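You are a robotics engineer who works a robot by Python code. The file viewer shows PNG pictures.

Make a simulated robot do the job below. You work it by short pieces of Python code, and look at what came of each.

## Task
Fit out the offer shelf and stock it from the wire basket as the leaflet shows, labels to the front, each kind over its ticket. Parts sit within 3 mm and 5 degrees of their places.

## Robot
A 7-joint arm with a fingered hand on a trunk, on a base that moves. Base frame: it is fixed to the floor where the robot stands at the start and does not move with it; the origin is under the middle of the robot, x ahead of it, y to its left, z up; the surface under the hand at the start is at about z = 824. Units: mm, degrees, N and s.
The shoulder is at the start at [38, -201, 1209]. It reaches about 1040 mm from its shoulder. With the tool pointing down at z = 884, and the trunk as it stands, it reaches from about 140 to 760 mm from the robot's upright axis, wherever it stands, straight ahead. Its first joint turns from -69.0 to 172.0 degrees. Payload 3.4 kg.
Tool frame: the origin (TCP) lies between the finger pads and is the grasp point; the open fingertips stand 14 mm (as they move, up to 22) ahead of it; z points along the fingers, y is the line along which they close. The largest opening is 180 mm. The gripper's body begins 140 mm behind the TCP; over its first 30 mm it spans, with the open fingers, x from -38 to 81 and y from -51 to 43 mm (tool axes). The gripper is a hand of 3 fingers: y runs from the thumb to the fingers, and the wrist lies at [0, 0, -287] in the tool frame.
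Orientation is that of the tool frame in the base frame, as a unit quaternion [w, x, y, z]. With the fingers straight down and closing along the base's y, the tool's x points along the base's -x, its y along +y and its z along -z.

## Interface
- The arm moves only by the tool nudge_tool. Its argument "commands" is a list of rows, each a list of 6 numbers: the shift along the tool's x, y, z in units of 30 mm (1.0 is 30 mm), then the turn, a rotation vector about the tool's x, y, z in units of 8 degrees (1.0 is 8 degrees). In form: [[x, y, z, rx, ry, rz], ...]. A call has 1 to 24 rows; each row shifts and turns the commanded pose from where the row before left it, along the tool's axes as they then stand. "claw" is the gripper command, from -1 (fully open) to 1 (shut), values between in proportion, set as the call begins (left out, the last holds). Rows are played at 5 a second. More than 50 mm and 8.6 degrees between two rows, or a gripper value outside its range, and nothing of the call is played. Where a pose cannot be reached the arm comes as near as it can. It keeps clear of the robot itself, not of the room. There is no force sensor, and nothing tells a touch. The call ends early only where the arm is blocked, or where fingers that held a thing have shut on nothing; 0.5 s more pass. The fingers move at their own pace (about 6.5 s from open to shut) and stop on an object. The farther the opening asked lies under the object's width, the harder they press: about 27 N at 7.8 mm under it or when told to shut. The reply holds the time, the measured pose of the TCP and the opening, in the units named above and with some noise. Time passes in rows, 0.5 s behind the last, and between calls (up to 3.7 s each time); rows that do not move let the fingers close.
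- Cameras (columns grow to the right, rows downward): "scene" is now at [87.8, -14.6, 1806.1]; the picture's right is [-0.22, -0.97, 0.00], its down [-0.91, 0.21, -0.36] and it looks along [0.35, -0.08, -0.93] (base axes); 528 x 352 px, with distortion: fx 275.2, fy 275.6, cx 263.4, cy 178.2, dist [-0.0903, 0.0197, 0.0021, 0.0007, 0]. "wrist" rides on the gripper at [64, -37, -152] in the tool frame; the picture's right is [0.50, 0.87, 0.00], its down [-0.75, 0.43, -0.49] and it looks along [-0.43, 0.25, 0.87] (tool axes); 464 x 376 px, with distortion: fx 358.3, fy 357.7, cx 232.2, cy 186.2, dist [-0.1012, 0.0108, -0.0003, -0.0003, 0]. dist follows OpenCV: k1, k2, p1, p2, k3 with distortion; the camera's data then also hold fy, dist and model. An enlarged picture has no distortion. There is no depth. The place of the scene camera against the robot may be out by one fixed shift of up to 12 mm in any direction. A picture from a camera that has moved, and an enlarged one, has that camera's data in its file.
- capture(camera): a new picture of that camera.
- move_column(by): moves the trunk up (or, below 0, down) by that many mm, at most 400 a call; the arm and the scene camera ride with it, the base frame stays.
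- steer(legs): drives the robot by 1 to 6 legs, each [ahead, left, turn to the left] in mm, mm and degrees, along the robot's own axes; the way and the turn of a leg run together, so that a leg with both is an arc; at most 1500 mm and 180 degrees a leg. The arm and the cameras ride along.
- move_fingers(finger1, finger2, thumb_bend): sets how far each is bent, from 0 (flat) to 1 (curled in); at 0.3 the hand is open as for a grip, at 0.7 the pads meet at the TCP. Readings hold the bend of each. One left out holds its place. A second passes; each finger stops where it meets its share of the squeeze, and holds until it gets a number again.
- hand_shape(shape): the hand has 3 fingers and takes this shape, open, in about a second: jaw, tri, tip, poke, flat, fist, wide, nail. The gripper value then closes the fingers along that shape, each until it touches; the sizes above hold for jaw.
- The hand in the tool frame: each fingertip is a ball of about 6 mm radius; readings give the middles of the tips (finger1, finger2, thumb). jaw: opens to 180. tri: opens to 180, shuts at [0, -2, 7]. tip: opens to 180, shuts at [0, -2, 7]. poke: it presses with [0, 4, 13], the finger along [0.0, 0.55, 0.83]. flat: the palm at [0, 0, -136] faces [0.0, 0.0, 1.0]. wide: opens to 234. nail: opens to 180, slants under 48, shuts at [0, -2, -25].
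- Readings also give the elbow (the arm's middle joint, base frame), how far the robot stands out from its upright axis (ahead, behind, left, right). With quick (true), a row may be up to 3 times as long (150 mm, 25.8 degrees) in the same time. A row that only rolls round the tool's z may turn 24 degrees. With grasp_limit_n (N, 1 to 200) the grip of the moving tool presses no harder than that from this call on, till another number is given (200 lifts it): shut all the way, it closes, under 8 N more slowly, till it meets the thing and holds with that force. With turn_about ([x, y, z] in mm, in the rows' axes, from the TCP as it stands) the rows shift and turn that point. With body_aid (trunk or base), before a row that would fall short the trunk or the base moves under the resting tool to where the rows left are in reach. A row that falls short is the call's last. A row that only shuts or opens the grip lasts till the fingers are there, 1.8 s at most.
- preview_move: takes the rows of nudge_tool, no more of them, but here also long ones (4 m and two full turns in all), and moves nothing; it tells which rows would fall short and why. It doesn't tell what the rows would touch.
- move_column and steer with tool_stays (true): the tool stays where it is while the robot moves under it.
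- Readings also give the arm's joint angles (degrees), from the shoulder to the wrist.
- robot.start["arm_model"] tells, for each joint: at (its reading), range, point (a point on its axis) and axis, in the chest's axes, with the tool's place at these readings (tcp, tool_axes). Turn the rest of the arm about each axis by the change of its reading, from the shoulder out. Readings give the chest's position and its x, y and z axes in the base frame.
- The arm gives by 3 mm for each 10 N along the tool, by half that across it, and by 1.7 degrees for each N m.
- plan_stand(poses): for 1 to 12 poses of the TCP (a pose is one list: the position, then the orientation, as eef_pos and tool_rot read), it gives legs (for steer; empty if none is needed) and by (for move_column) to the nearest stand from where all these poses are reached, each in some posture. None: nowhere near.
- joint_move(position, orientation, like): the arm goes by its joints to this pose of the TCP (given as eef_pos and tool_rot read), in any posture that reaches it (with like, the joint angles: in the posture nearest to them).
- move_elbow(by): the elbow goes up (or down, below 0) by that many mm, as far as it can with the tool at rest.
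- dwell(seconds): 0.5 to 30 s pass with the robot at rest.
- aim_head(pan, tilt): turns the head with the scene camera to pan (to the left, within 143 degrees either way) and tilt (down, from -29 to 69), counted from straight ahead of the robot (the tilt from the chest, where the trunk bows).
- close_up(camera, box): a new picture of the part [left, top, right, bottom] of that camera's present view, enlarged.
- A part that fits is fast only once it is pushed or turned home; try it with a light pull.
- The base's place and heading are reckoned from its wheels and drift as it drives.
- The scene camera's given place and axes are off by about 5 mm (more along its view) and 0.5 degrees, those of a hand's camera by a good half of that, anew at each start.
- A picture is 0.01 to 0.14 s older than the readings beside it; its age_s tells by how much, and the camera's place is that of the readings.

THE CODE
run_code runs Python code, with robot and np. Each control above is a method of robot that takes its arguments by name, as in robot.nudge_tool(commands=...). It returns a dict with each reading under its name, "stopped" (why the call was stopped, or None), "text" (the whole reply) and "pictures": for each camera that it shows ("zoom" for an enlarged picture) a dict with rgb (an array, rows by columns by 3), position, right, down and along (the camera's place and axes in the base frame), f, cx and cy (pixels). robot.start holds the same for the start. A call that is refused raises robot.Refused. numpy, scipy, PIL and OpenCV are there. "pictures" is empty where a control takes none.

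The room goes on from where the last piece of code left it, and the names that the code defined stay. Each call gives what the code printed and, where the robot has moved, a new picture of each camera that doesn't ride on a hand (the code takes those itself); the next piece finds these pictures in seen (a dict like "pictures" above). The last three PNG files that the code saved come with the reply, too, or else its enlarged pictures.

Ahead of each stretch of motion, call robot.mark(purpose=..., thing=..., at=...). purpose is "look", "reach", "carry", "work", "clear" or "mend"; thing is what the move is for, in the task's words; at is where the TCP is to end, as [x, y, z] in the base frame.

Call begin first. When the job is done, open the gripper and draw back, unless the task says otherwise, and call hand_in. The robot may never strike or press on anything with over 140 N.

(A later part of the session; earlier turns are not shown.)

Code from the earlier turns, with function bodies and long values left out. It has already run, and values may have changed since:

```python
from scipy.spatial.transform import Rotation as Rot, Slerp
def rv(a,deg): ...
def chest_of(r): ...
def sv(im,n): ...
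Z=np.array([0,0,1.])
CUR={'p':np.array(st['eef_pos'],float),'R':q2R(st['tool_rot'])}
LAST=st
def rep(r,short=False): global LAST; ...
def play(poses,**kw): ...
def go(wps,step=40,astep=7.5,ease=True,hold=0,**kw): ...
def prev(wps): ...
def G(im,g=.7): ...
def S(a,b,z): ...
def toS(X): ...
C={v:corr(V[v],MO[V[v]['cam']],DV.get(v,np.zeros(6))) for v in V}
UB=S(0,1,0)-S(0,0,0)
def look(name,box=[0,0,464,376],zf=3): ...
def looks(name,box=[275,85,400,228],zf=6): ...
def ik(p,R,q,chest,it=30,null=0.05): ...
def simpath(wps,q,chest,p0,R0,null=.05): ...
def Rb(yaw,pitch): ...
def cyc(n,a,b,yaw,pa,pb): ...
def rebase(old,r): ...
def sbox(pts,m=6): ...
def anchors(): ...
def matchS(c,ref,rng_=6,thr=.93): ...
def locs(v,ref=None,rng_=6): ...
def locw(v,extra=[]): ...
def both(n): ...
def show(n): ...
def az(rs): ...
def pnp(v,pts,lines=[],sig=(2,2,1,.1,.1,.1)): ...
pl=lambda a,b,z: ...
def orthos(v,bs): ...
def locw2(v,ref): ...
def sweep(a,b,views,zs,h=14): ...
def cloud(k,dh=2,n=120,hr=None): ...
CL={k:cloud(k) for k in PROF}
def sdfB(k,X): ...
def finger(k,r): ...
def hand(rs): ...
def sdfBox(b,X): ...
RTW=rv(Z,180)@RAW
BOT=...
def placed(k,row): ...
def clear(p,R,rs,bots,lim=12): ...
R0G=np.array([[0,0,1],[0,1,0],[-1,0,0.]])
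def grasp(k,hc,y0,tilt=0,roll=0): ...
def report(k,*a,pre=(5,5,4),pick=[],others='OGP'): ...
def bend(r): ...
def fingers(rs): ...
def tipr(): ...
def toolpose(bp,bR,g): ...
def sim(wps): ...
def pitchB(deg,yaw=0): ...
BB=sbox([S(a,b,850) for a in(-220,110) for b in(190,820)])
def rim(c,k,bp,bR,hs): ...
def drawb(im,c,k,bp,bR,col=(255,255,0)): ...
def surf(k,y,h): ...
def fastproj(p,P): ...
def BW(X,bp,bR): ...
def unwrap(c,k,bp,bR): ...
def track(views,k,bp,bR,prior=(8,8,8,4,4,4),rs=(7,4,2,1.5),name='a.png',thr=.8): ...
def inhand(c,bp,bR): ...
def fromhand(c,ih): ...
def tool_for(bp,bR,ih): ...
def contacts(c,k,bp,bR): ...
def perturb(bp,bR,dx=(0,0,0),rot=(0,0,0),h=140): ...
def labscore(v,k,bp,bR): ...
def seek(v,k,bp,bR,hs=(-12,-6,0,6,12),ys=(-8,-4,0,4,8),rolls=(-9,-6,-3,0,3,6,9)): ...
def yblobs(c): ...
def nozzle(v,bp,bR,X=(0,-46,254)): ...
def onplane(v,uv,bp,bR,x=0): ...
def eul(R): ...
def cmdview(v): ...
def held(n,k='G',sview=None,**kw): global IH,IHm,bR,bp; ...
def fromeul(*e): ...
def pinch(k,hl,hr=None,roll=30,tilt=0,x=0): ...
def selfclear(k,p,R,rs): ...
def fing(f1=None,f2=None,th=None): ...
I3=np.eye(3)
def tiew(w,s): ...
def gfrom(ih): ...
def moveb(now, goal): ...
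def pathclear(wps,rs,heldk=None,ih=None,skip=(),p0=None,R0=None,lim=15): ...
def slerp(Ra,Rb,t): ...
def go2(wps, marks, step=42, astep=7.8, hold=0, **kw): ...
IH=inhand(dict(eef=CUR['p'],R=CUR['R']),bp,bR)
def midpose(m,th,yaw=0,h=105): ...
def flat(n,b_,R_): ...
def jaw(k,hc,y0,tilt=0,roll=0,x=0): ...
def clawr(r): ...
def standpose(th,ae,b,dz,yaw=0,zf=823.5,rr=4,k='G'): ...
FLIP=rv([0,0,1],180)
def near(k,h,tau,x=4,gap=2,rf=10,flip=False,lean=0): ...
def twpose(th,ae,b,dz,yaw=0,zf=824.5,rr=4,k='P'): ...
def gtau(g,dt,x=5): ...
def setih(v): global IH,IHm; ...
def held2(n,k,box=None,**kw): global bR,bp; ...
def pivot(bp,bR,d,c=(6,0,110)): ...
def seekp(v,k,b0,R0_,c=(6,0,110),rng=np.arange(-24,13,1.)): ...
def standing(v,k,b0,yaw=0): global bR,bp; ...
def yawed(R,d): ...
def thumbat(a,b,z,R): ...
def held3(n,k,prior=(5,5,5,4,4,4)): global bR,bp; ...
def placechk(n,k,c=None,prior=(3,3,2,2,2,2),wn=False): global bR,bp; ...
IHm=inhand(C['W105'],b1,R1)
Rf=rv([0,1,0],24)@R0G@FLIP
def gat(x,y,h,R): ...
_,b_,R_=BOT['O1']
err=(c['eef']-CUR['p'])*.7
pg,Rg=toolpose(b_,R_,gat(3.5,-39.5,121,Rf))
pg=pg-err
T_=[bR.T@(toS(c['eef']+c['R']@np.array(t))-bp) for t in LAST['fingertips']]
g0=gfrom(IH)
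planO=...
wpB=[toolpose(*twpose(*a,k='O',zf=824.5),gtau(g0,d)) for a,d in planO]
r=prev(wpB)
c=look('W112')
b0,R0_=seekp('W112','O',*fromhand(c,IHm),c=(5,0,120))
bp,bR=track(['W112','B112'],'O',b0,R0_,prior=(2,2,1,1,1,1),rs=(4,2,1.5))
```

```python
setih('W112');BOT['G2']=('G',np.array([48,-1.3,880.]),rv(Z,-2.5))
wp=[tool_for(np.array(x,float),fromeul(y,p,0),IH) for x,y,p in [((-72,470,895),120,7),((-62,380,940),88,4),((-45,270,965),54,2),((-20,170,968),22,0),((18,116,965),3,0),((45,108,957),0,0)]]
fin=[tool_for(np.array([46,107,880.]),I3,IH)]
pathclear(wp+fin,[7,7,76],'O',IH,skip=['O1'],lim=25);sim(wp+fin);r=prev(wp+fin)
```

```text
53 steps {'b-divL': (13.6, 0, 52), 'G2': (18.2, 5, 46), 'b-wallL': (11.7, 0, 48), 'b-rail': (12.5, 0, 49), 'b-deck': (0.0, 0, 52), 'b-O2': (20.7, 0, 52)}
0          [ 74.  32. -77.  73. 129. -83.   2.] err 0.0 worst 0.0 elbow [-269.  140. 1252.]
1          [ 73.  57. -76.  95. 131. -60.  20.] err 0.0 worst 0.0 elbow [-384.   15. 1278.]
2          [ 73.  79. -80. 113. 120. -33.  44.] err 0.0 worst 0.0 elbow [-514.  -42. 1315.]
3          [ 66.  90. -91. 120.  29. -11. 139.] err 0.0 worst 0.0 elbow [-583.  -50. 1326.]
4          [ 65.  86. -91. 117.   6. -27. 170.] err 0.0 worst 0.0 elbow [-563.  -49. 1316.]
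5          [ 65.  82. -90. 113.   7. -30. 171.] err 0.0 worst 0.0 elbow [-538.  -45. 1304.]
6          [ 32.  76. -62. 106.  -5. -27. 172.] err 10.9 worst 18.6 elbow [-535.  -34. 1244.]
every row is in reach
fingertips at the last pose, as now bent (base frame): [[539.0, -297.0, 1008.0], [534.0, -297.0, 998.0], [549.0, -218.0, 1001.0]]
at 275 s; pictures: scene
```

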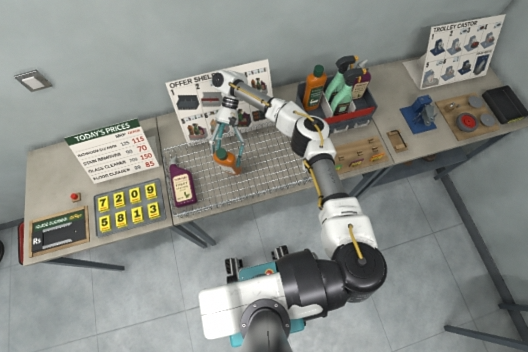

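```python
g0=gfrom(IH)
def hangpose(m,y,th,d): return toolpose(*midpose(m,th,y,120),gtau(g0,d))
wp=[hangpose(*a) for a in [((-80,485,1012),122,10,6),((-66,395,1058),92,10,12),((-48,285,1083),58,6,12),((-28,185,1088),26,2,12),((-8,130,1086),6,0,12)]]
fin=[hangpose((45,108,1077),0,0,12),hangpose((46,107,1000),0,0,12)]
pathclear(wp+fin,[7,7,76],lim=25,skip=['O1']);sim(wp+fin);r=prev(wp+fin)
go(wp,step=38,astep=7.5,hold=1)
c=look('W113')
b0,R0_=seekp('W113','O',*fromhand(c,IHm),c=(5,0,120))
IHm=inhand(c,b0,R0_)
b1,R1=placechk(114,'O',c=(5,0,120))
```

```text
53 steps {'G2': (15.7, 5, 46)}
0          [ 78.  32. -81.  79. 123. -80.   7.] err 0.0 worst 0.0 elbow [-265.  140. 1272.]
1          [ 84.  53. -84. 101. 115. -65.  35.] err 0.0 worst 0.0 elbow [-353.   32. 1314.]
2          [ 84.  73. -87. 114. 104. -48.  62.] err 0.0 worst 0.0 elbow [-472.  -32. 1328.]
3          [ 81.  86. -91. 123.  70. -36. 105.] err 0.0 worst 0.0 elbow [-553.  -49. 1330.]
4          [ 77.  87. -93. 124.  42. -39. 140.] err 0.0 worst 0.0 elbow [-561.  -49. 1326.]
5          [ 77.  80. -93. 115.  39. -42. 145.] err 0.0 worst 0.0 elbow [-514.  -42. 1316.]
6          [ 69.  77. -96. 109.  26. -34. 155.] err 0.0 worst 0.0 elbow [-502.  -38. 1294.]
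every row is in reach
fingertips at the last pose, as now bent (base frame): [[540.0, -297.0, 1007.0], [533.0, -297.0, 998.0], [549.0, -218.0, 1000.0]]
t 280.0 pos [485.1, -261.9, 1091.9] err [ 0.24  1.01 -0.74] aerr [-0.27 -0.   -0.13] w 64.4 stop None
   q [76.2, 86.5, -91.9, 124.6, 40.7, -40.5, 140.8] tips [[4.2, 3.2, 7.1], [-6.9, 4.0, 7.5], [0.0, -75.8, 6.2]] elbow [-86.8, -321.6, 1328.9] chest [-33.7, 256.7, 1340.3]
pivot (np.float64(0.902163433747998), np.float64(-1.0))
loc S114 11 shift px [-0.87  2.43] res 0.07138495646310616
  tie [ 1.73 -0.79 -0.04]
pred [-31.07 128.04 968.65] [ 5.56 10.8  -0.35]
pivot (np.float64(0.9033929766069337), np.float64(0.0))
O n [244] res 0.11 delta [ 0.01  0.19 -0.09  0.17 -0.13 -0.12] base [-30.86 128.53 968.52]
  wrist eul [ 5.47 10.65 -0.19]
O n [205, 168] res 0.22 delta [-0.29  0.01  3.15 -0.15 -0.35 -0.6 ] base [-30.64 128.49 971.57]
  both eul [ 4.83 10.32 -0.37]
   tip [  8.43 -39.14 122.59] [3.1]
   tip [  3.09 -40.41 112.9 ] [4.1]
   tip [  5.23  39.62 115.8 ] [3.25]
at 280 s; pictures: scene, b.png, a.png
```

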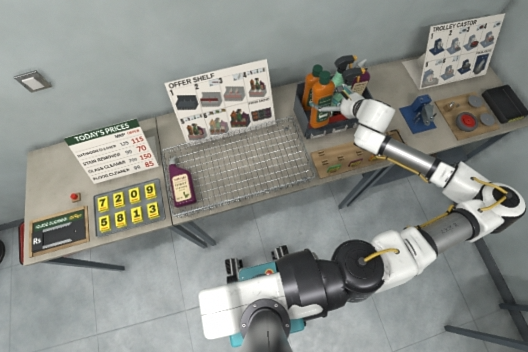

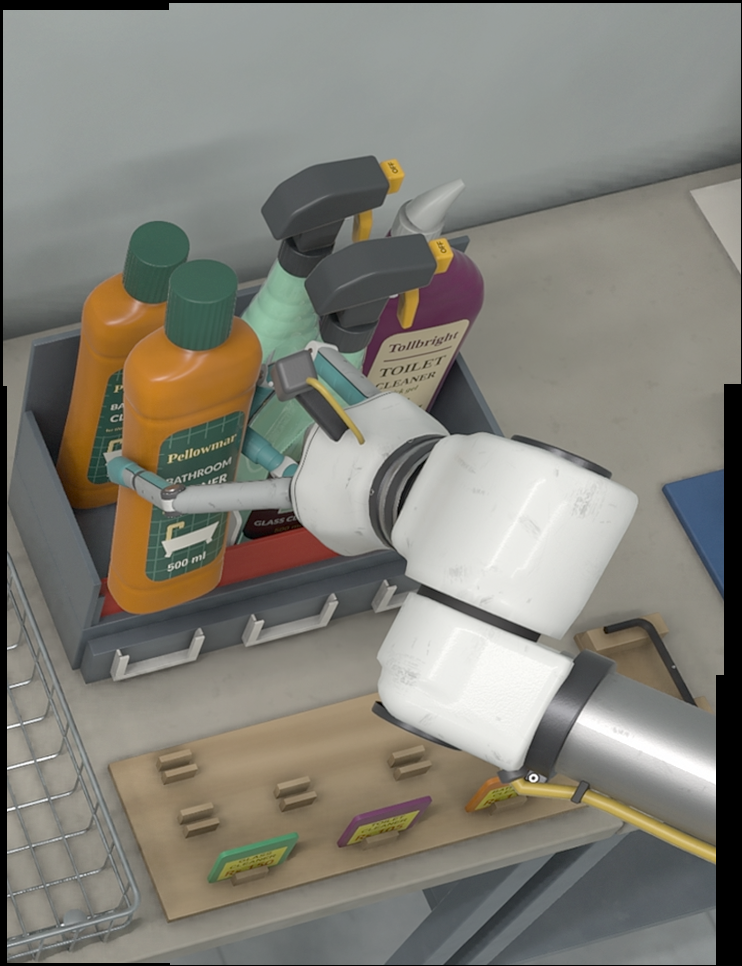

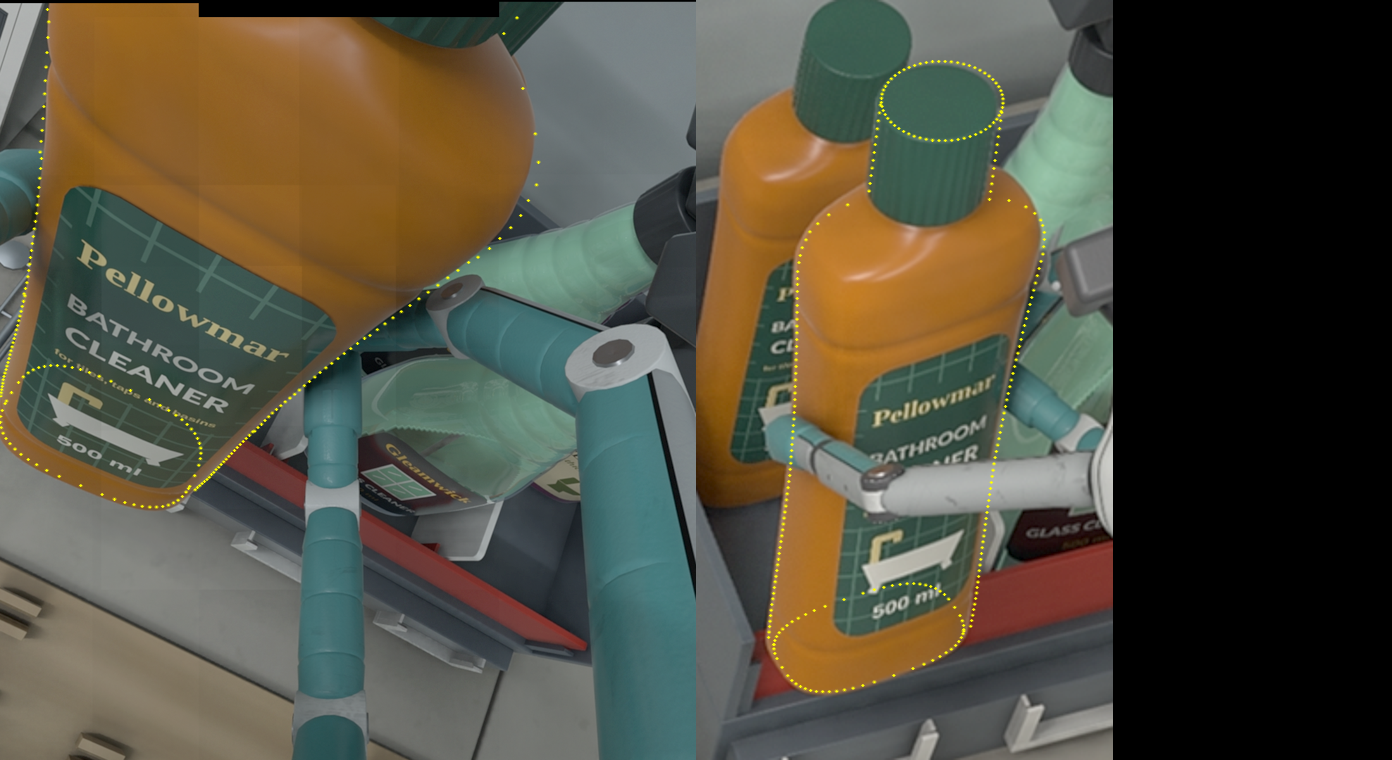

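```python
print(LAST['text'])
IHm=inhand(C['W114'],b1,R1)
now=(np.array([-30.5,128.5,969.8]),fromeul(5.2,10.4,-.25))
wp=[moveb(now,(np.array(x,float),fromeul(y,p,0))) for x,y,p in[((15,112,964),1.5,3),((44,107,952),0,0),((48,106.3,935),0,0),((48,106.3,890),0,0),((48,106.3,880),0,0)]]
sim(wp);r=prev(wp)
for dz in(-60,-100):
    L2=dict(LAST);L2['chest position']=list(np.array(LAST['chest position'])+[0,0,dz]);q=np.array(LAST['joint angles'])
    q,e,_=ik(CUR['p'],CUR['R'],q,chest_of(L2),40,0);print(dz,q.round(),e)
    simpath([(str(i),p,R) for i,(p,R) in enumerate(wp)],q,chest_of(L2),CUR['p'],CUR['R'],0)
```

```text
time_s: 280.0
eef_pos: [485.1, -261.9, 1091.9]
tool_rot: [0.034, 0.91, -0.015, 0.413]
width: 64.4
shape: fingers
bend: [0.7, 0.69, 0.4]
fingertips: [[4.2, 3.2, 7.1], [-6.9, 4.0, 7.5], [0.0, -75.8, 6.2]]
joint angles: [76.2, 86.5, -91.9, 124.6, 40.7, -40.5, 140.8]
elbow: [-86.8, -321.6, 1328.9]
joints allow a turn about the tool's z of: [30.0, -310.0]
trunk travel left (down, up): [-447.0, 95.0]
robot x, y, heading: [-37.5, 263.5, -12.1]
stands out: [638.0, 286.0, 258.0, 664.0]
chest position: [-33.7, 256.7, 1340.3]
chest axes: [[0.9778, -0.2096, -0.0075], [0.2097, 0.9778, 0.0065], [0.006, -0.0079, 1.0]]
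head pan, tilt: [-12.9, 68.8]
0          [ 72.  85. -94. 118.  22. -33. 157.] err 0.0 worst 0.0 elbow [-552.  -53. 1314.]
1          [ 69.  82. -94. 113.  11. -30. 167.] err 0.0 worst 0.0 elbow [-535.  -50. 1303.]
2          [ 67.  80. -94. 111.   7. -29. 170.] err 0.0 worst 0.0 elbow [-529.  -48. 1297.]
3          [ 50.  78. -81. 106.  -1. -27. 172.] err 13.8 worst 13.8 elbow [-525.  -43. 1268.]
4          [ 43.  76. -74. 105.  -1. -27. 172.] err 5.2 worst 5.2 elbow [-526.  -41. 1255.]
every row is in reach
fingertips at the last pose, as now bent (base frame): [[541.0, -299.0, 1006.0], [537.0, -299.0, 996.0], [551.0, -220.0, 999.0]]
-60 [ 82.  87. -87. 126.  53. -47. 133.] 3.326066049298274e-13
0          [ 78.  86. -90. 122.  36. -39. 147.] err 0.0 worst 0.0 elbow [-559.  -54. 1265.]
1          [ 75.  84. -91. 118.  25. -35. 155.] err 0.0 worst 0.0 elbow [-543.  -52. 1257.]
2          [ 74.  83. -92. 116.  22. -34. 158.] err 0.0 worst 0.0 elbow [-538.  -51. 1253.]
3          [ 68.  81. -93. 112.  11. -30. 167.] err 0.0 worst 0.0 elbow [-531.  -49. 1242.]
4          [ 67.  81. -93. 111.   9. -29. 169.] err 0.0 worst 0.0 elbow [-530.  -49. 1239.]
-100 [ 86.  86. -84. 126.  59. -52. 130.] 3.8075716962037073e-13
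0          [ 82.  86. -87. 123.  44. -43. 141.] err 0.0 worst 0.0 elbow [-559.  -54. 1230.]
1          [ 79.  84. -89. 120.  34. -39. 149.] err 0.0 worst 0.0 elbow [-546.  -53. 1224.]
2          [ 78.  83. -90. 118.  31. -38. 151.] err 0.0 worst 0.0 elbow [-542.  -52. 1221.]
3          [ 73.  83. -92. 116.  21. -33. 159.] err 0.0 worst 0.0 elbow [-538.  -51. 1211.]
4          [ 72.  82. -92. 115.  18. -32. 161.] err 0.0 worst 0.0 elbow [-536.  -51. 1209.]
at 280 s; pictures: scene
```

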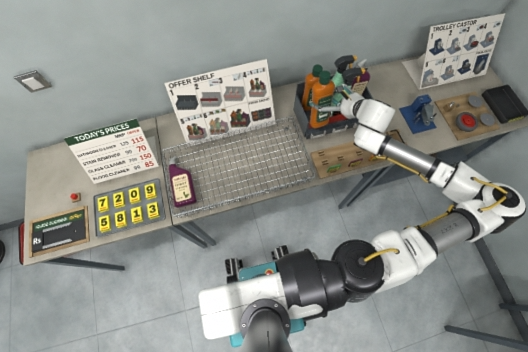

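```python
r=robot.move_column(by=-100,tool_stays=True);rep(r,1)
print(r['text'][:200])
b1,R1=placechk(115,'O',c=(5,0,120))
```

```text
t 282.4 pos [483.8, -261.0, 1093.0] err [-1.06  1.91  0.36] aerr [-0.06 -0.11 -0.03] w 64.4 stop None
time_s: 282.4
eef_pos: [483.8, -261.0, 1093.0]
tool_rot: [0.032, 0.91, -0.015, 0.414]
width: 64.4
shape: fingers
bend: [0.7, 0.69, 0.4]
fingertips: [[4.2, 3.2, 7.1], [-6.9, 4.0, 7.5], [0.0, -75.8, 6.2
loc S115 9 shift px [-0.41  2.7 ] res 0.09412565723789612
  tie [ 1.83 -0.84  0.04]
pred [-31.   129.95 969.42] [ 5.66 10.43  0.03]
pivot (np.float64(0.8896968474190529), np.float64(0.0))
O n [244] res 0.11 delta [ 0.06  0.01 -0.03  0.02 -0.11  0.  ] base [-30.78 129.98 969.36]
  wrist eul [ 5.66 10.32  0.04]
O n [244, 163] res 0.22 delta [-0.9  -0.06  4.19 -0.07 -0.43  0.03] base [-31.02 129.8  973.43]
  both eul [ 5.67  9.9  -0.07]
   tip [  8.82 -39.25 121.63] [3.28]
   tip [  3.43 -40.46 111.96] [4.06]
   tip [  6.47  39.54 114.9 ] [3.48]
at 282 s; pictures: scene, b.png, a.png
```

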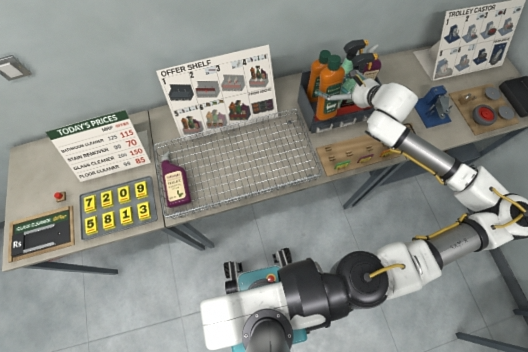

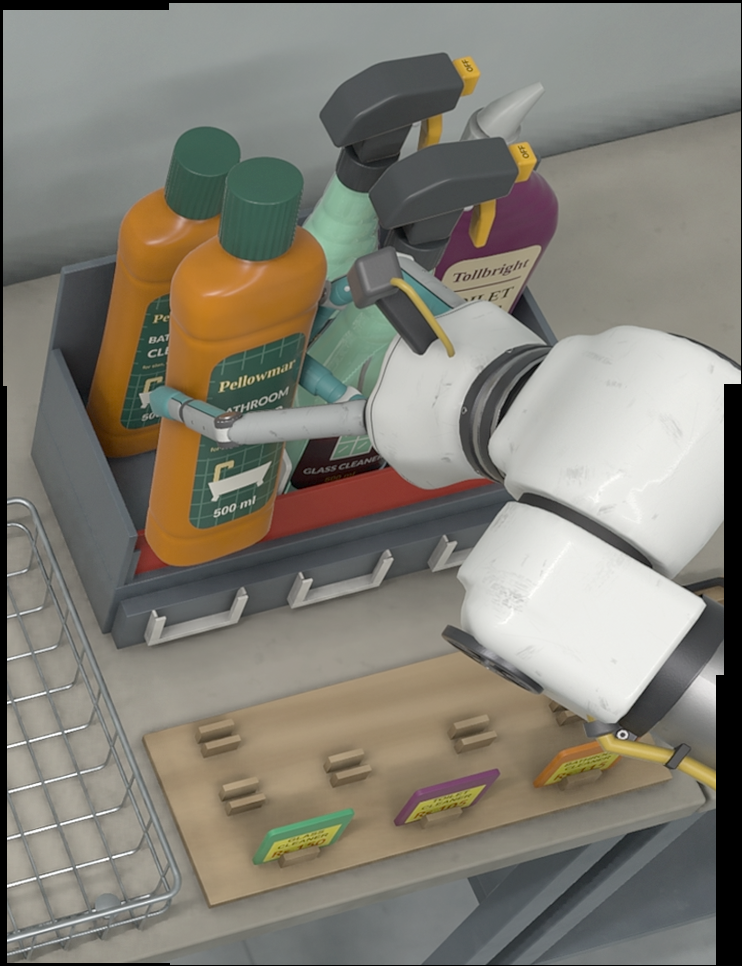

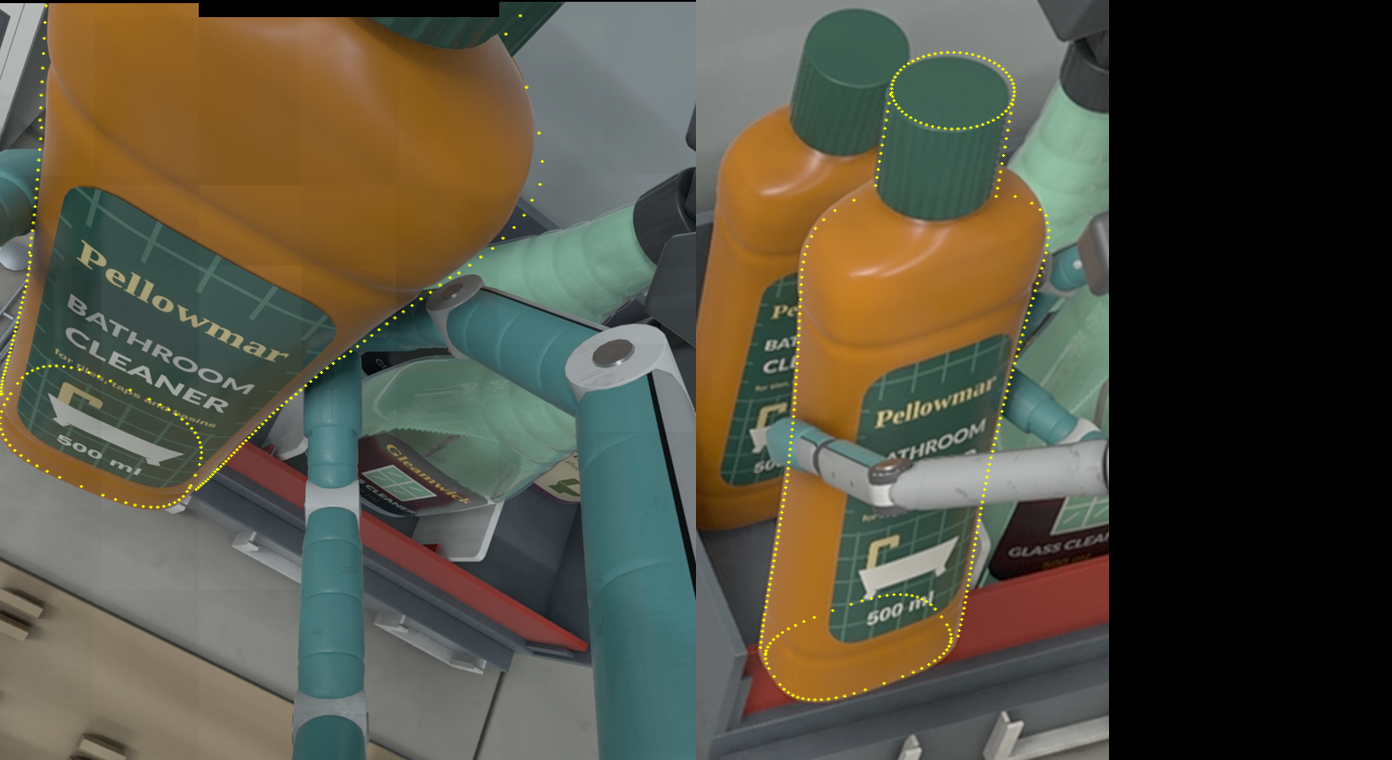

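```python
IHm=inhand(C['W115'],b1,R1)
now=(np.array([-30.2,129.3,970.]),fromeul(5.5,10.2,-.1))
wp=[moveb(now,(np.array(x,float),fromeul(y,p,0))) for x,y,p in[((15,112,963),1.5,3),((43,107,952),0,0),((48,106.3,935),0,0),((48,106.3,888),0,0)]]
pathclear(wp,[7,7,76],lim=25,skip=['O1'])
go(wp,step=22,astep=5)
b1,R1=placechk(116,'O',c=(5,0,120))
```

```text
11 steps {'G2': (16.4, 5, 4)}
t 285.0 pos [531.6, -295.7, 1014.7] err [-1.62  0.27  2.3 ] aerr [-0.1  -0.24  0.19] w 64.4 stop None
   q [72.2, 84.4, -89.9, 117.8, 19.4, -33.7, 159.7] tips [[4.2, 3.2, 7.1], [-6.9, 4.0, 7.5], [0.0, -75.8, 6.2]] elbow [-65.8, -322.4, 1219.2] chest [-24.9, 255.6, 1241.3]
loc S116 9 shift px [-0.54  2.68] res 0.12764221252638208
  tie [ 1.87 -0.74  0.15]
pred [ 48.22 104.92 888.02] [0.38 0.08 0.15]
pivot (np.float64(0.8810952275522135), np.float64(2.5))
O n [244] res 0.10 delta [-0.21  0.1  -0.18  0.    0.03 -0.16] base [ 42.73 105.   888.18]
  wrist eul [0.23 2.61 0.15]
O n [244, 5] res 0.11 delta [-0.15 -0.02  0.35 -0.01 -0.05 -0.05] base [ 42.66 104.96 888.53]
  both eul [0.18 2.56 0.14]
   tip [  7.22 -39.22 125.65] [2.76]
   tip [  2.33 -40.46 115.73] [4.05]
   tip [  4.93  39.56 118.66] [3.2]
at 285 s; pictures: scene, b.png, a.png
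```

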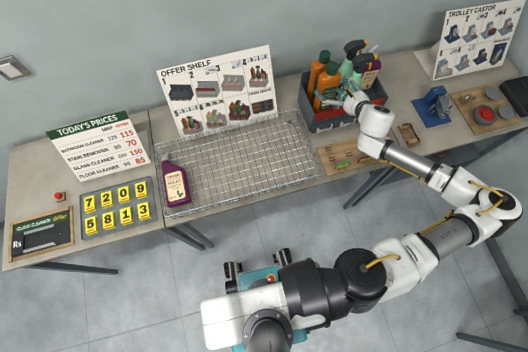

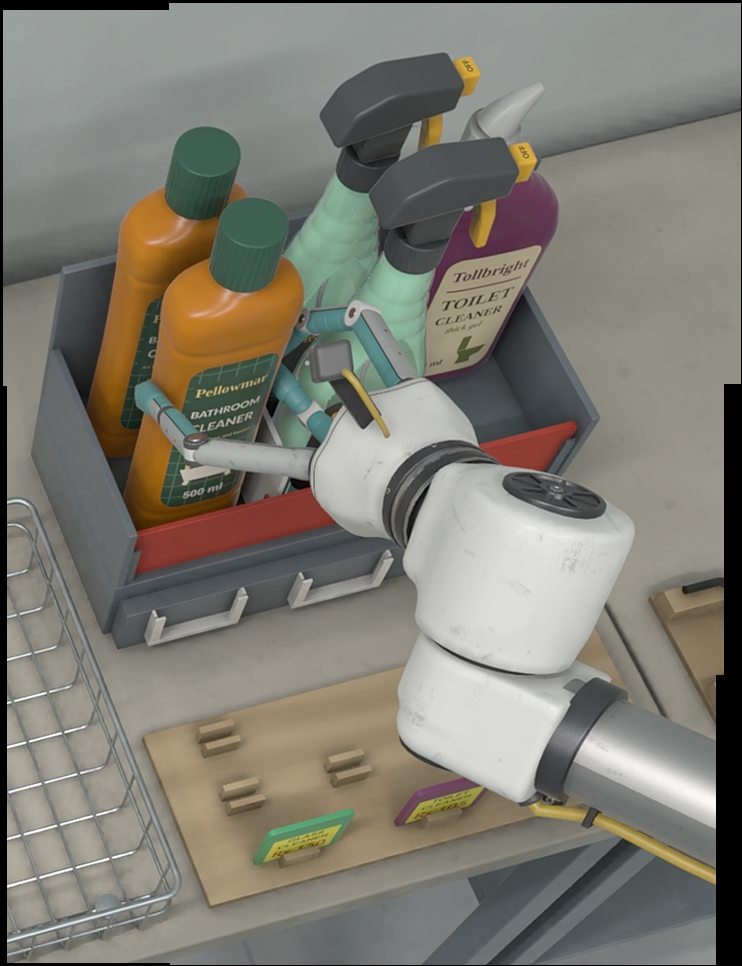

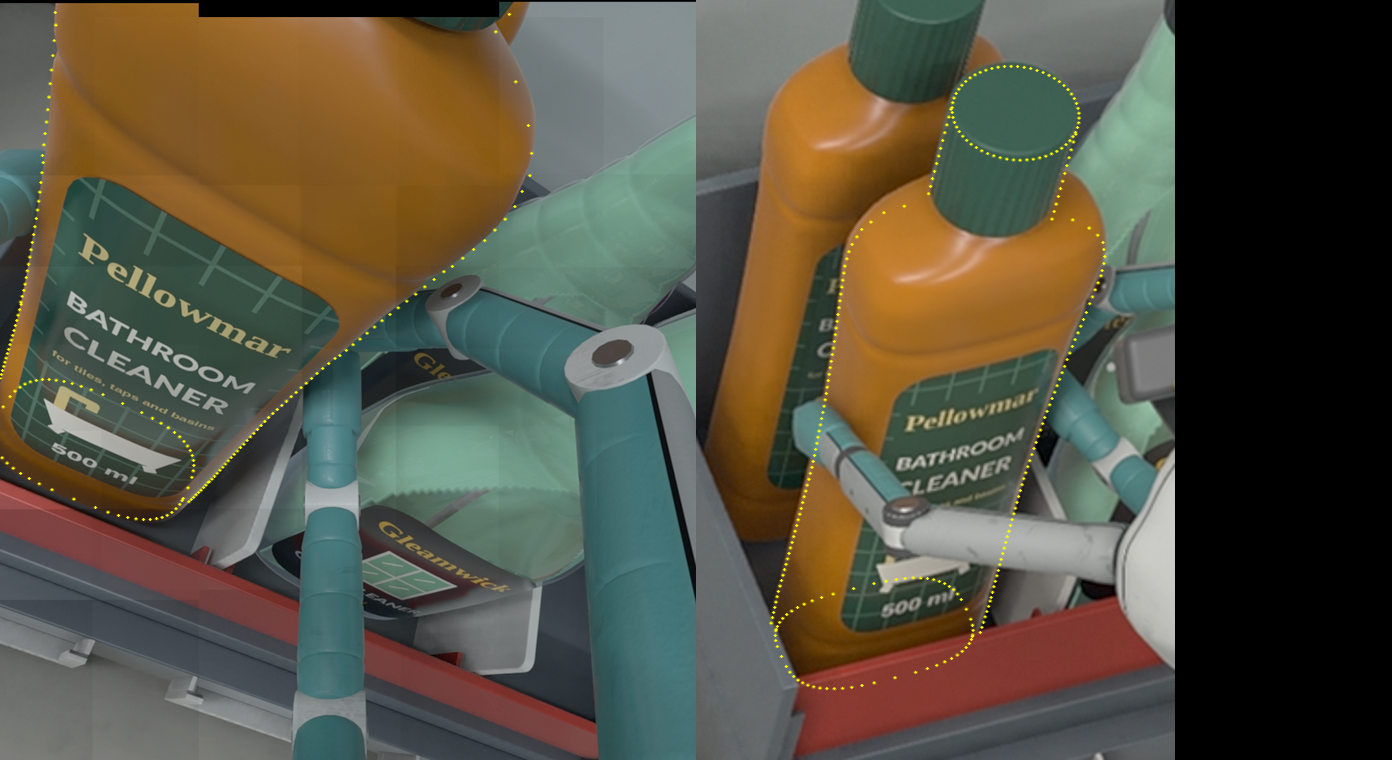

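```python
IHm=inhand(C['W116'],b1,R1)
m=b1+R1@[0,0,120];print(m)
now=midpose(m+[.3,0,0],3.2,.2,120)
wp=[moveb(now,(np.array([48,106.3,z]),I3)) for z in(884,879.5)]
play([wp[0],wp[0],wp[1]])
b1,R1=placechk(117,'O',c=(5,0,120))
```

```text
[  48.21  104.7  1008.06]
t 286.0 pos [532.7, -294.4, 1005.6] err [ 0.1  -0.15  1.85] aerr [-0.14  0.02  0.02] w 64.4 stop None
   q [68.5, 84.4, -89.9, 116.3, 7.6, -30.9, 169.6] tips [[4.2, 3.2, 7.1], [-6.9, 4.0, 7.5], [0.0, -75.8, 6.2]] elbow [-65.2, -321.8, 1214.6] chest [-25.0, 255.5, 1241.3]
loc S117 9 shift px [-0.39  2.71] res 0.06714984288154824
  tie [ 2.15 -0.82 -0.21]
pred [ 49.55 107.   879.31] [-0.03 -0.37  0.17]
pivot (np.float64(0.8719617699741732), np.float64(0.5))
O n [244] res 0.10 delta [-0.1  -0.02  0.11 -0.09  0.16  0.02] base [ 48.15 106.84 879.47]
  wrist eul [-0.01  0.29  0.08]
O n [244, 3] res 0.11 delta [-0.12 -0.    0.24 -0.01 -0.04 -0.01] base [ 48.08 106.82 879.71]
  both eul [-0.03  0.26  0.08]
   tip [  7.08 -39.27 125.62] [2.79]
   tip [  2.31 -40.49 115.64] [4.1]
   tip [  4.95  39.51 118.72] [3.17]
at 286 s; pictures: scene, b.png, a.png
```

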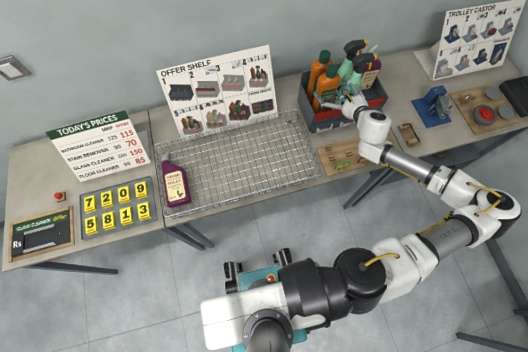

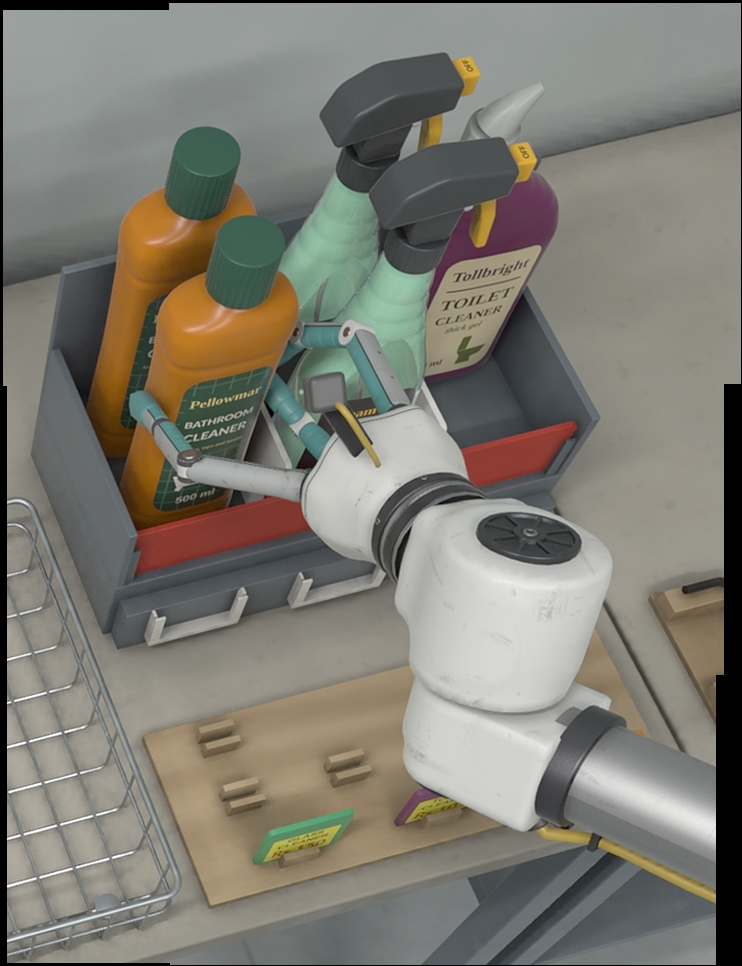

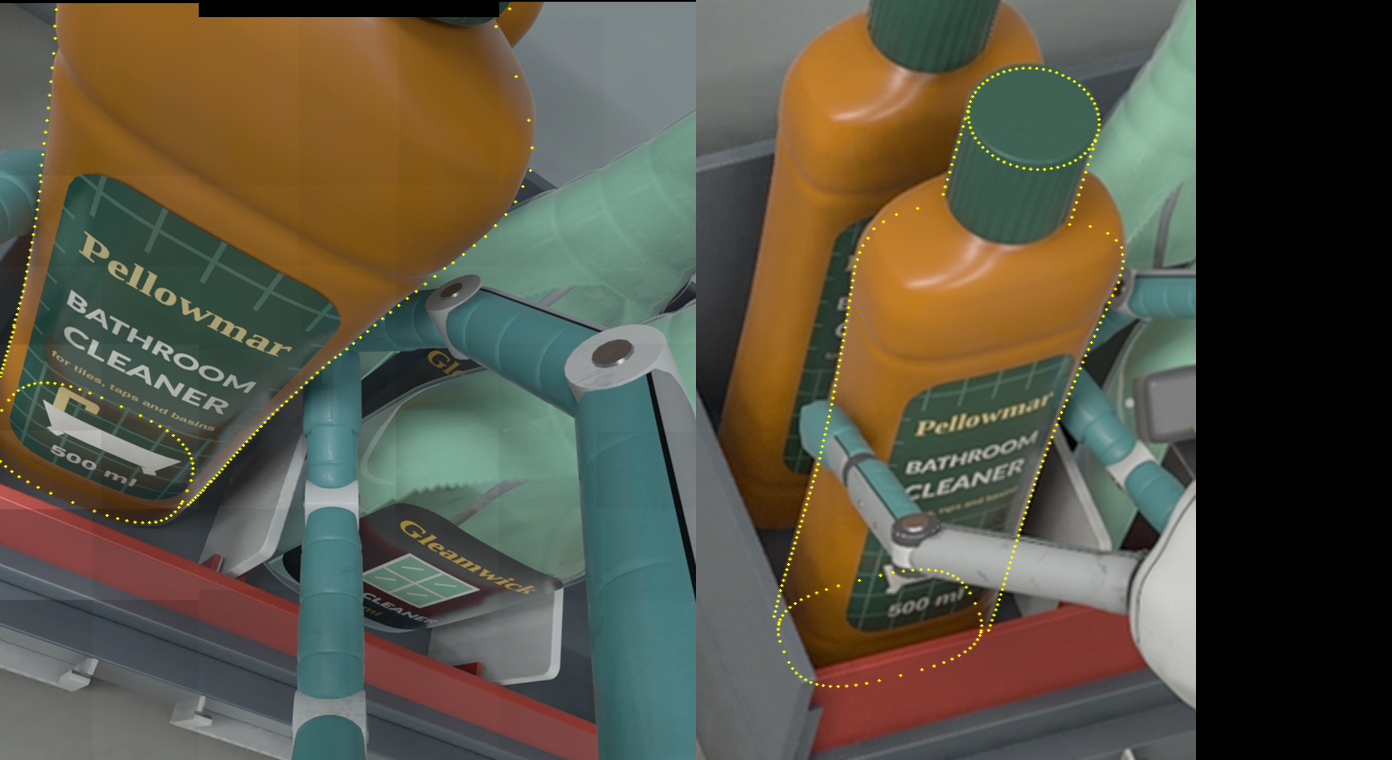

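```python
IHm=inhand(C['W117'],b1,R1)
p0=toS(CUR['p']);Rc=CUR['R']
robot.mark(purpose='clear',thing='bathroom cleaner bottle',at=S(*(p0+[-60,0,35])).round(0).tolist())
fing(f1=20,f2=20,th=88)
b1,R1=placechk(118,'O',c=(5,0,120));contacts(C['W118'],'O',b1,R1)
BOT['O1']=('O',np.array([46.2,107.5,880.]),I3)
_,b_,R_=BOT['P1']
ret=[(S(*(p0+[-5,0,4])),Rc),(S(*(p0+[-25,0,18])),rv(UB,2)@Rc),(S(*(p0+[-55,3,35])),rv(UB,8)@Rc)]
for tau in(18,):
    Rf=rv([0,1,0],tau)@R0G@FLIP
    ph,Rg=toolpose(b_,R_,gat(-45,-58,95,Rf))
    w=ret+[(S(-30,220,1030),slerp(Rc,Rg,.4)),(S(-55,430,1000),slerp(Rc,Rg,.8)),(S(-75,620,930),Rg),(ph,Rg),toolpose(b_+[0,-14,0],R_,gat(4,-46,105,Rf))]
    g=gat(4,-43,105,Rf)
    w+=[toolpose(*standpose(*a,k='P'),g) for a in[(78,-168,722,0,5),(62,-150,700,0,12),(45,-130,670,0,20),(28,-108,640,0,28),(14,-90,612,4,35),(5,-78,590,24,40)]]
    w+=[toolpose(np.array(x,float),fromeul(y,0,0),gtau(g,4)) for x,y in [((-50,500,900),35),((-20,380,950),25),((-10,250,965),20),((-20,100,970),15),((-15,-20,970),8),((5,-100,966),0),((46,-106,958),0),((46,-106,880),0)]]
    sim(w)
```

```text
t 287.0 pos [532.1, -294.9, 1004.8] err [-0.5  -0.65  1.05] aerr [-0.06 -0.14  0.08] w 88.2 stop None
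   q [68.2, 84.3, -89.9, 115.9, 7.2, -30.4, 170.1] tips [[19.4, 11.0, 6.3], [-19.0, 10.7, 6.8], [0.6, -89.8, 7.2]] elbow [-65.2, -321.8, 1214.6] chest [-25.4, 256.4, 1240.8]
   r [22.3 21.8 89.8]
loc S118 9 shift px [-0.61  2.68] res 0.10633971851785873
  tie [ 1.86 -0.71  0.15]
pred [ 47.8  106.73 879.3 ] [0.06 0.18 0.19]
pivot (np.float64(0.8336142638094725), np.float64(0.0))
O n [243] res 0.11 delta [-0.76  0.43  0.58 -0.23 -0.35 -1.67] base [ 47.58 106.81 879.88]
  wrist eul [-1.61 -0.17 -0.03]
O n [243, 0] res 0.11 delta [-0.01 -0.01  0.02 -0.   -0.01 -0.02] base [ 47.58 106.8  879.9 ]
  both eul [-1.63 -0.17 -0.03]
   tip [ 15.62 -46.67 139.21] [11.61]
   tip [ -1.81 -48.17 105.02] [12.]
   tip [  5.47  53.14 117.97] [16.72]
   tip [ 15.59 -46.68 139.23] [11.61]
   tip [ -1.83 -48.18 105.04] [12.]
   tip [  5.48  53.13 117.99] [16.71]
0          [ 68.  85. -90. 116.   8. -31. 170.] err 0.0 worst 0.0 elbow [-545.  -52. 1210.]
1          [ 71.  88. -90. 121.  16. -33. 163.] err 0.0 worst 0.0 elbow [-562.  -54. 1220.]
2          [ 75.  91. -87. 128.  34. -41. 149.] err 0.0 worst 0.0 elbow [-580.  -55. 1231.]
3          [ 85.  69. -80. 131.  63. -80. 150.] err 0.0 worst 0.0 elbow [-436.  -25. 1222.]
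4          [  90.   32.  -81.  107.   93. -100.  161.] err 0.0 worst 0.0 elbow [-253.  133. 1234.]
5          [  85.    3.  -83.   77.   99. -101.  162.] err 0.0 worst 0.0 elbow [-200.  320. 1197.]
6          [ 83.  -7. -85.  66.  97. -98. 161.] err 0.0 worst 0.0 elbow [-206.  387. 1185.]
7          [ 80.  -9. -88.  61.  94. -95. 156.] err 0.0 worst 0.0 elbow [-212.  400. 1163.]
8          [ 83.  -3. -90.  78.  87. -90. 163.] err 0.0 worst 0.0 elbow [-204.  364. 1178.]
9          [ 86.   5. -94.  98.  73. -85. 169.] err 0.0 worst 0.0 elbow [-201.  308. 1194.]
10         [ 84.  15. -98. 117.  52. -81. 172.] err 2.5 worst 2.5 elbow [-214.  239. 1180.]
11         [  78.   28. -103.  128.   24.  -72.  172.] err 0.0 worst 0.5 elbow [-252.  157. 1147.]
12         [  71.   42. -106.  131.   -1.  -55.  171.] err 0.0 worst 0.0 elbow [-316.   81. 1118.]
13         [  63.   52. -101.  129.  -15.  -39.  172.] err 0.2 worst 0.2 elbow [-373.   37. 1106.]
14         [ 69.  63. -98. 131.  -9. -34. 172.] err 0.0 worst 0.0 elbow [-417.   -6. 1153.]
15         [ 76.  76. -97. 133.   1. -31. 170.] err 0.0 worst 0.0 elbow [-488.  -41. 1198.]
16         [ 79.  88. -97. 128.  11. -18. 162.] err 0.0 worst 0.0 elbow [-566.  -54. 1224.]
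17         [ 68.  98. -84. 120.  44.  -7. 131.] err 0.0 worst 0.0 elbow [-627.  -52. 1250.]
18         [ 29. 104. -49. 110.  73.   3. 111.] err 0.0 worst 0.0 elbow [-619.  -47. 1308.]
19         [ 29.  99. -47. 101.  74.  -1. 111.] err 0.0 worst 0.0 elbow [-606.  -52. 1283.]
20         [  2.  89.  -8.  94.  85. -14.  93.] err 0.0 worst 0.0 elbow [-576.  -55. 1224.]
21         [  5.  78. -11.  90.  82. -14.  86.] err 0.0 worst 0.0 elbow [-572.  -45. 1155.]
at 287 s; pictures: scene, b.png, a.png
```

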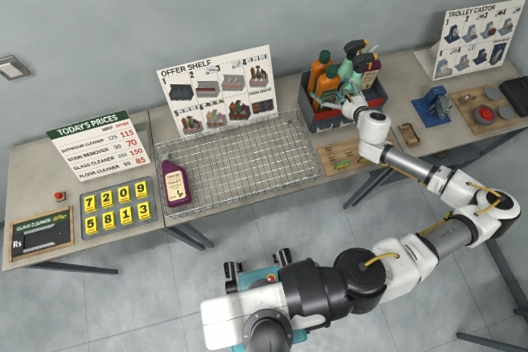

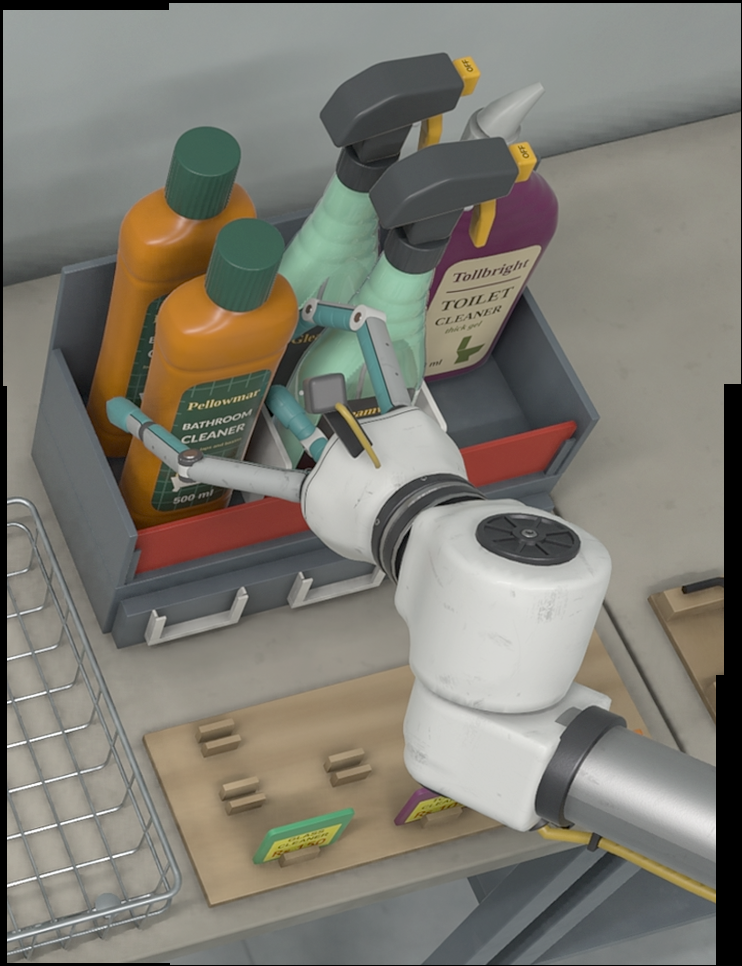

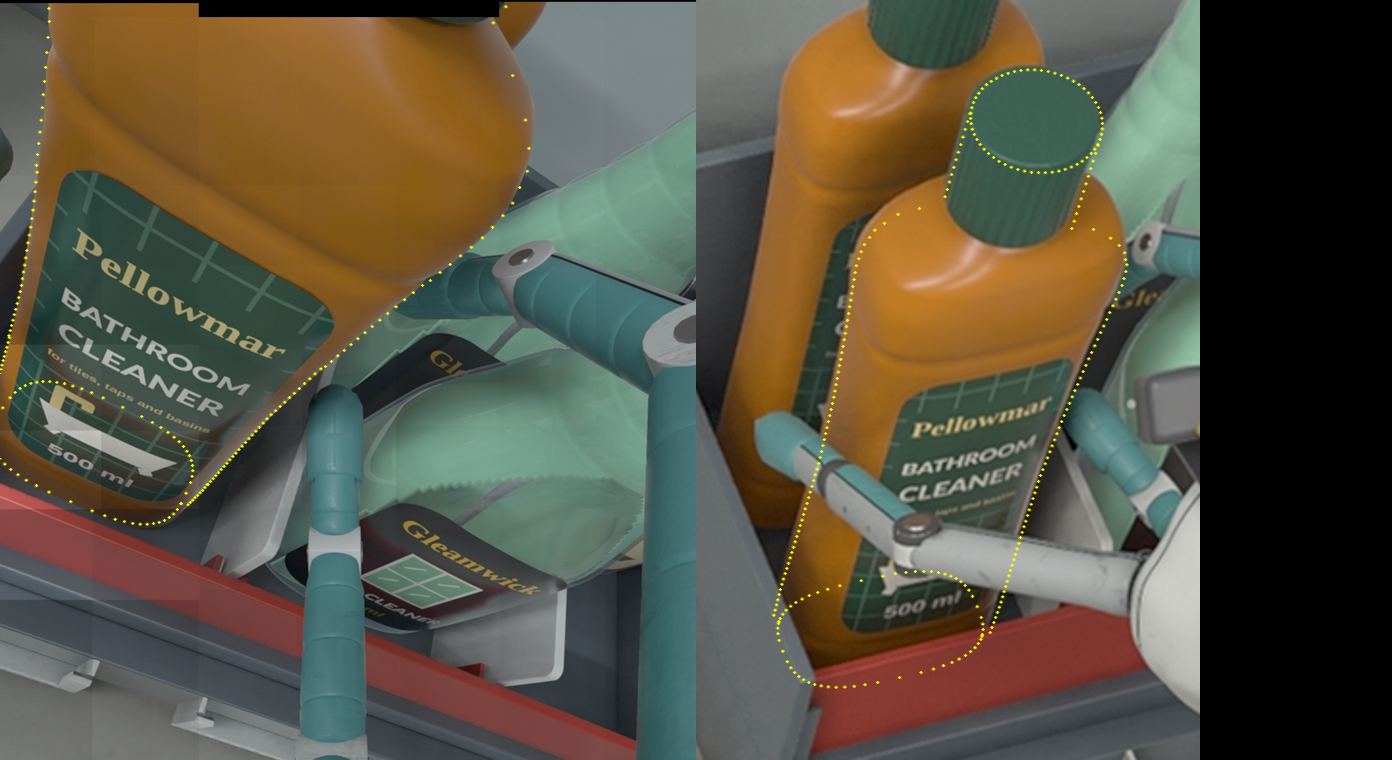

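```python
for tau in(30,):
    Rf=rv([0,1,0],tau)@R0G@FLIP
    ph,Rg=toolpose(b_,R_,gat(-45,-58,92,Rf))
    w=ret+[(S(-30,220,1030),slerp(Rc,Rg,.35)),(S(-60,430,1000),slerp(Rc,Rg,.7)),(S(-82,620,930),slerp(Rc,Rg,.97)),(ph,Rg),toolpose(b_+[0,-14,0],R_,gat(4,-46,105,Rf))]
    g=gat(4,-43,105,Rf)
    w+=[toolpose(*standpose(*a,k='P'),gtau(g,d)) for a,d in[((78,-168,722,0,4),0),((62,-150,700,0,11),2),((45,-130,670,0,20),6),((28,-108,640,0,29),10),((14,-90,612,4,37),12),((5,-78,590,24,42),12)]]
    w+=[toolpose(np.array(x,float),fromeul(y,0,0),gtau(g,12)) for x,y in [((-60,500,900),42),((-45,380,950),35),((-40,250,965),25),((-45,100,970),15),((-40,-20,970),6),((-10,-100,966),0),((46,-106,958),0),((46,-106,880),0)]]
    sim(w)
pathclear(w[:7],[22,22,90],lim=40);r=prev(w[:8])
```

```text
0          [ 68.  85. -90. 116.   8. -31. 170.] err 0.0 worst 0.0 elbow [-545.  -52. 1210.]
1          [ 71.  88. -90. 121.  16. -33. 163.] err 0.0 worst 0.0 elbow [-562.  -54. 1220.]
2          [ 75.  91. -87. 128.  34. -41. 149.] err 0.0 worst 0.0 elbow [-580.  -55. 1231.]
3          [ 85.  68. -80. 131.  63. -80. 149.] err 0.0 worst 0.0 elbow [-435.  -25. 1222.]
4          [  90.   32.  -81.  107.   93. -100.  162.] err 0.0 worst 0.0 elbow [-253.  132. 1234.]
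5          [  85.   -1.  -83.   64.  105. -106.  156.] err 0.0 worst 0.0 elbow [-201.  350. 1195.]
6          [  83.  -17.  -84.   40.  102. -107.  147.] err 0.0 worst 0.0 elbow [-222.  456. 1188.]
7          [  79.  -23.  -79.   19.   90. -106.  135.] err 47.9 worst 47.9 elbow [-240.  490. 1167.]
8          [ 86. -23. -85.   2.  85. -97.  96.] err 218.7 worst 218.7 elbow [-234.  490. 1204.]
9          [ 92. -23. -84.   2.  85. -85.  58.] err 346.7 worst 346.7 elbow [-232.  490. 1246.]
10         [115. -23. -75.   2.  93. -78.   1.] err 655.5 worst 655.5 elbow [-261.  490. 1378.]
11         [168. -23. -70.   2. 101. -94. -93.] err 1218.9 worst 1218.9 elbow [-503.  503. 1576.]
12         [ 170.  -23.  -83.    2.   90. -107. -172.] err 1021.6 worst 1021.6 elbow [-506.  505. 1576.]
13         [ 170.  -23.  -85.    2.   87.  -90. -172.] err 1068.9 worst 1068.9 elbow [-505.  505. 1575.]
14         [ 170.  -23.  -69.    2.  104. -104. -172.] err 917.2 worst 1002.5 elbow [-513.  503. 1578.]
15         [ 170.  -23.  -78.    2.   97.  -85. -172.] err 982.3 worst 992.9 elbow [-509.  504. 1576.]
16         [ 165.  -23.  -90.    2.   86.  -91. -172.] err 968.1 worst 968.1 elbow [-475.  503. 1568.]
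17         [ 170.  -23.  -88.    2.   89. -104. -172.] err 982.0 worst 999.4 elbow [-501.  504. 1574.]
18         [ 170.  -23.  -79.    2.   99. -102. -172.] err 1054.7 worst 1054.7 elbow [-508.  504. 1576.]
19         [ 151.  -23.  -94.    2.   84.  -82. -172.] err 1030.1 worst 1044.9 elbow [-398.  498. 1534.]
20         [ 150.  -23.  -79.    2.   98.  -82. -172.] err 1072.8 worst 1072.8 elbow [-395.  498. 1532.]
21         [ 155.  -23.  -94.    2.   85.  -96. -172.] err 1058.4 worst 1082.4 elbow [-414.  499. 1542.]
59 steps {'O1': (2.5, 0, 1), 'G2': (17.1, 101, 0), 'divL': (29.4, 103, 0), 'P1': (17.1, 200, 58), 'rimL': (22.9, 200, 58)}
every row is in reach
fingertips at the last pose, as now bent (base frame): [[524.0, 315.0, 834.0], [491.0, 320.0, 852.0], [523.0, 418.0, 843.0]]
at 287 s; pictures: scene
```

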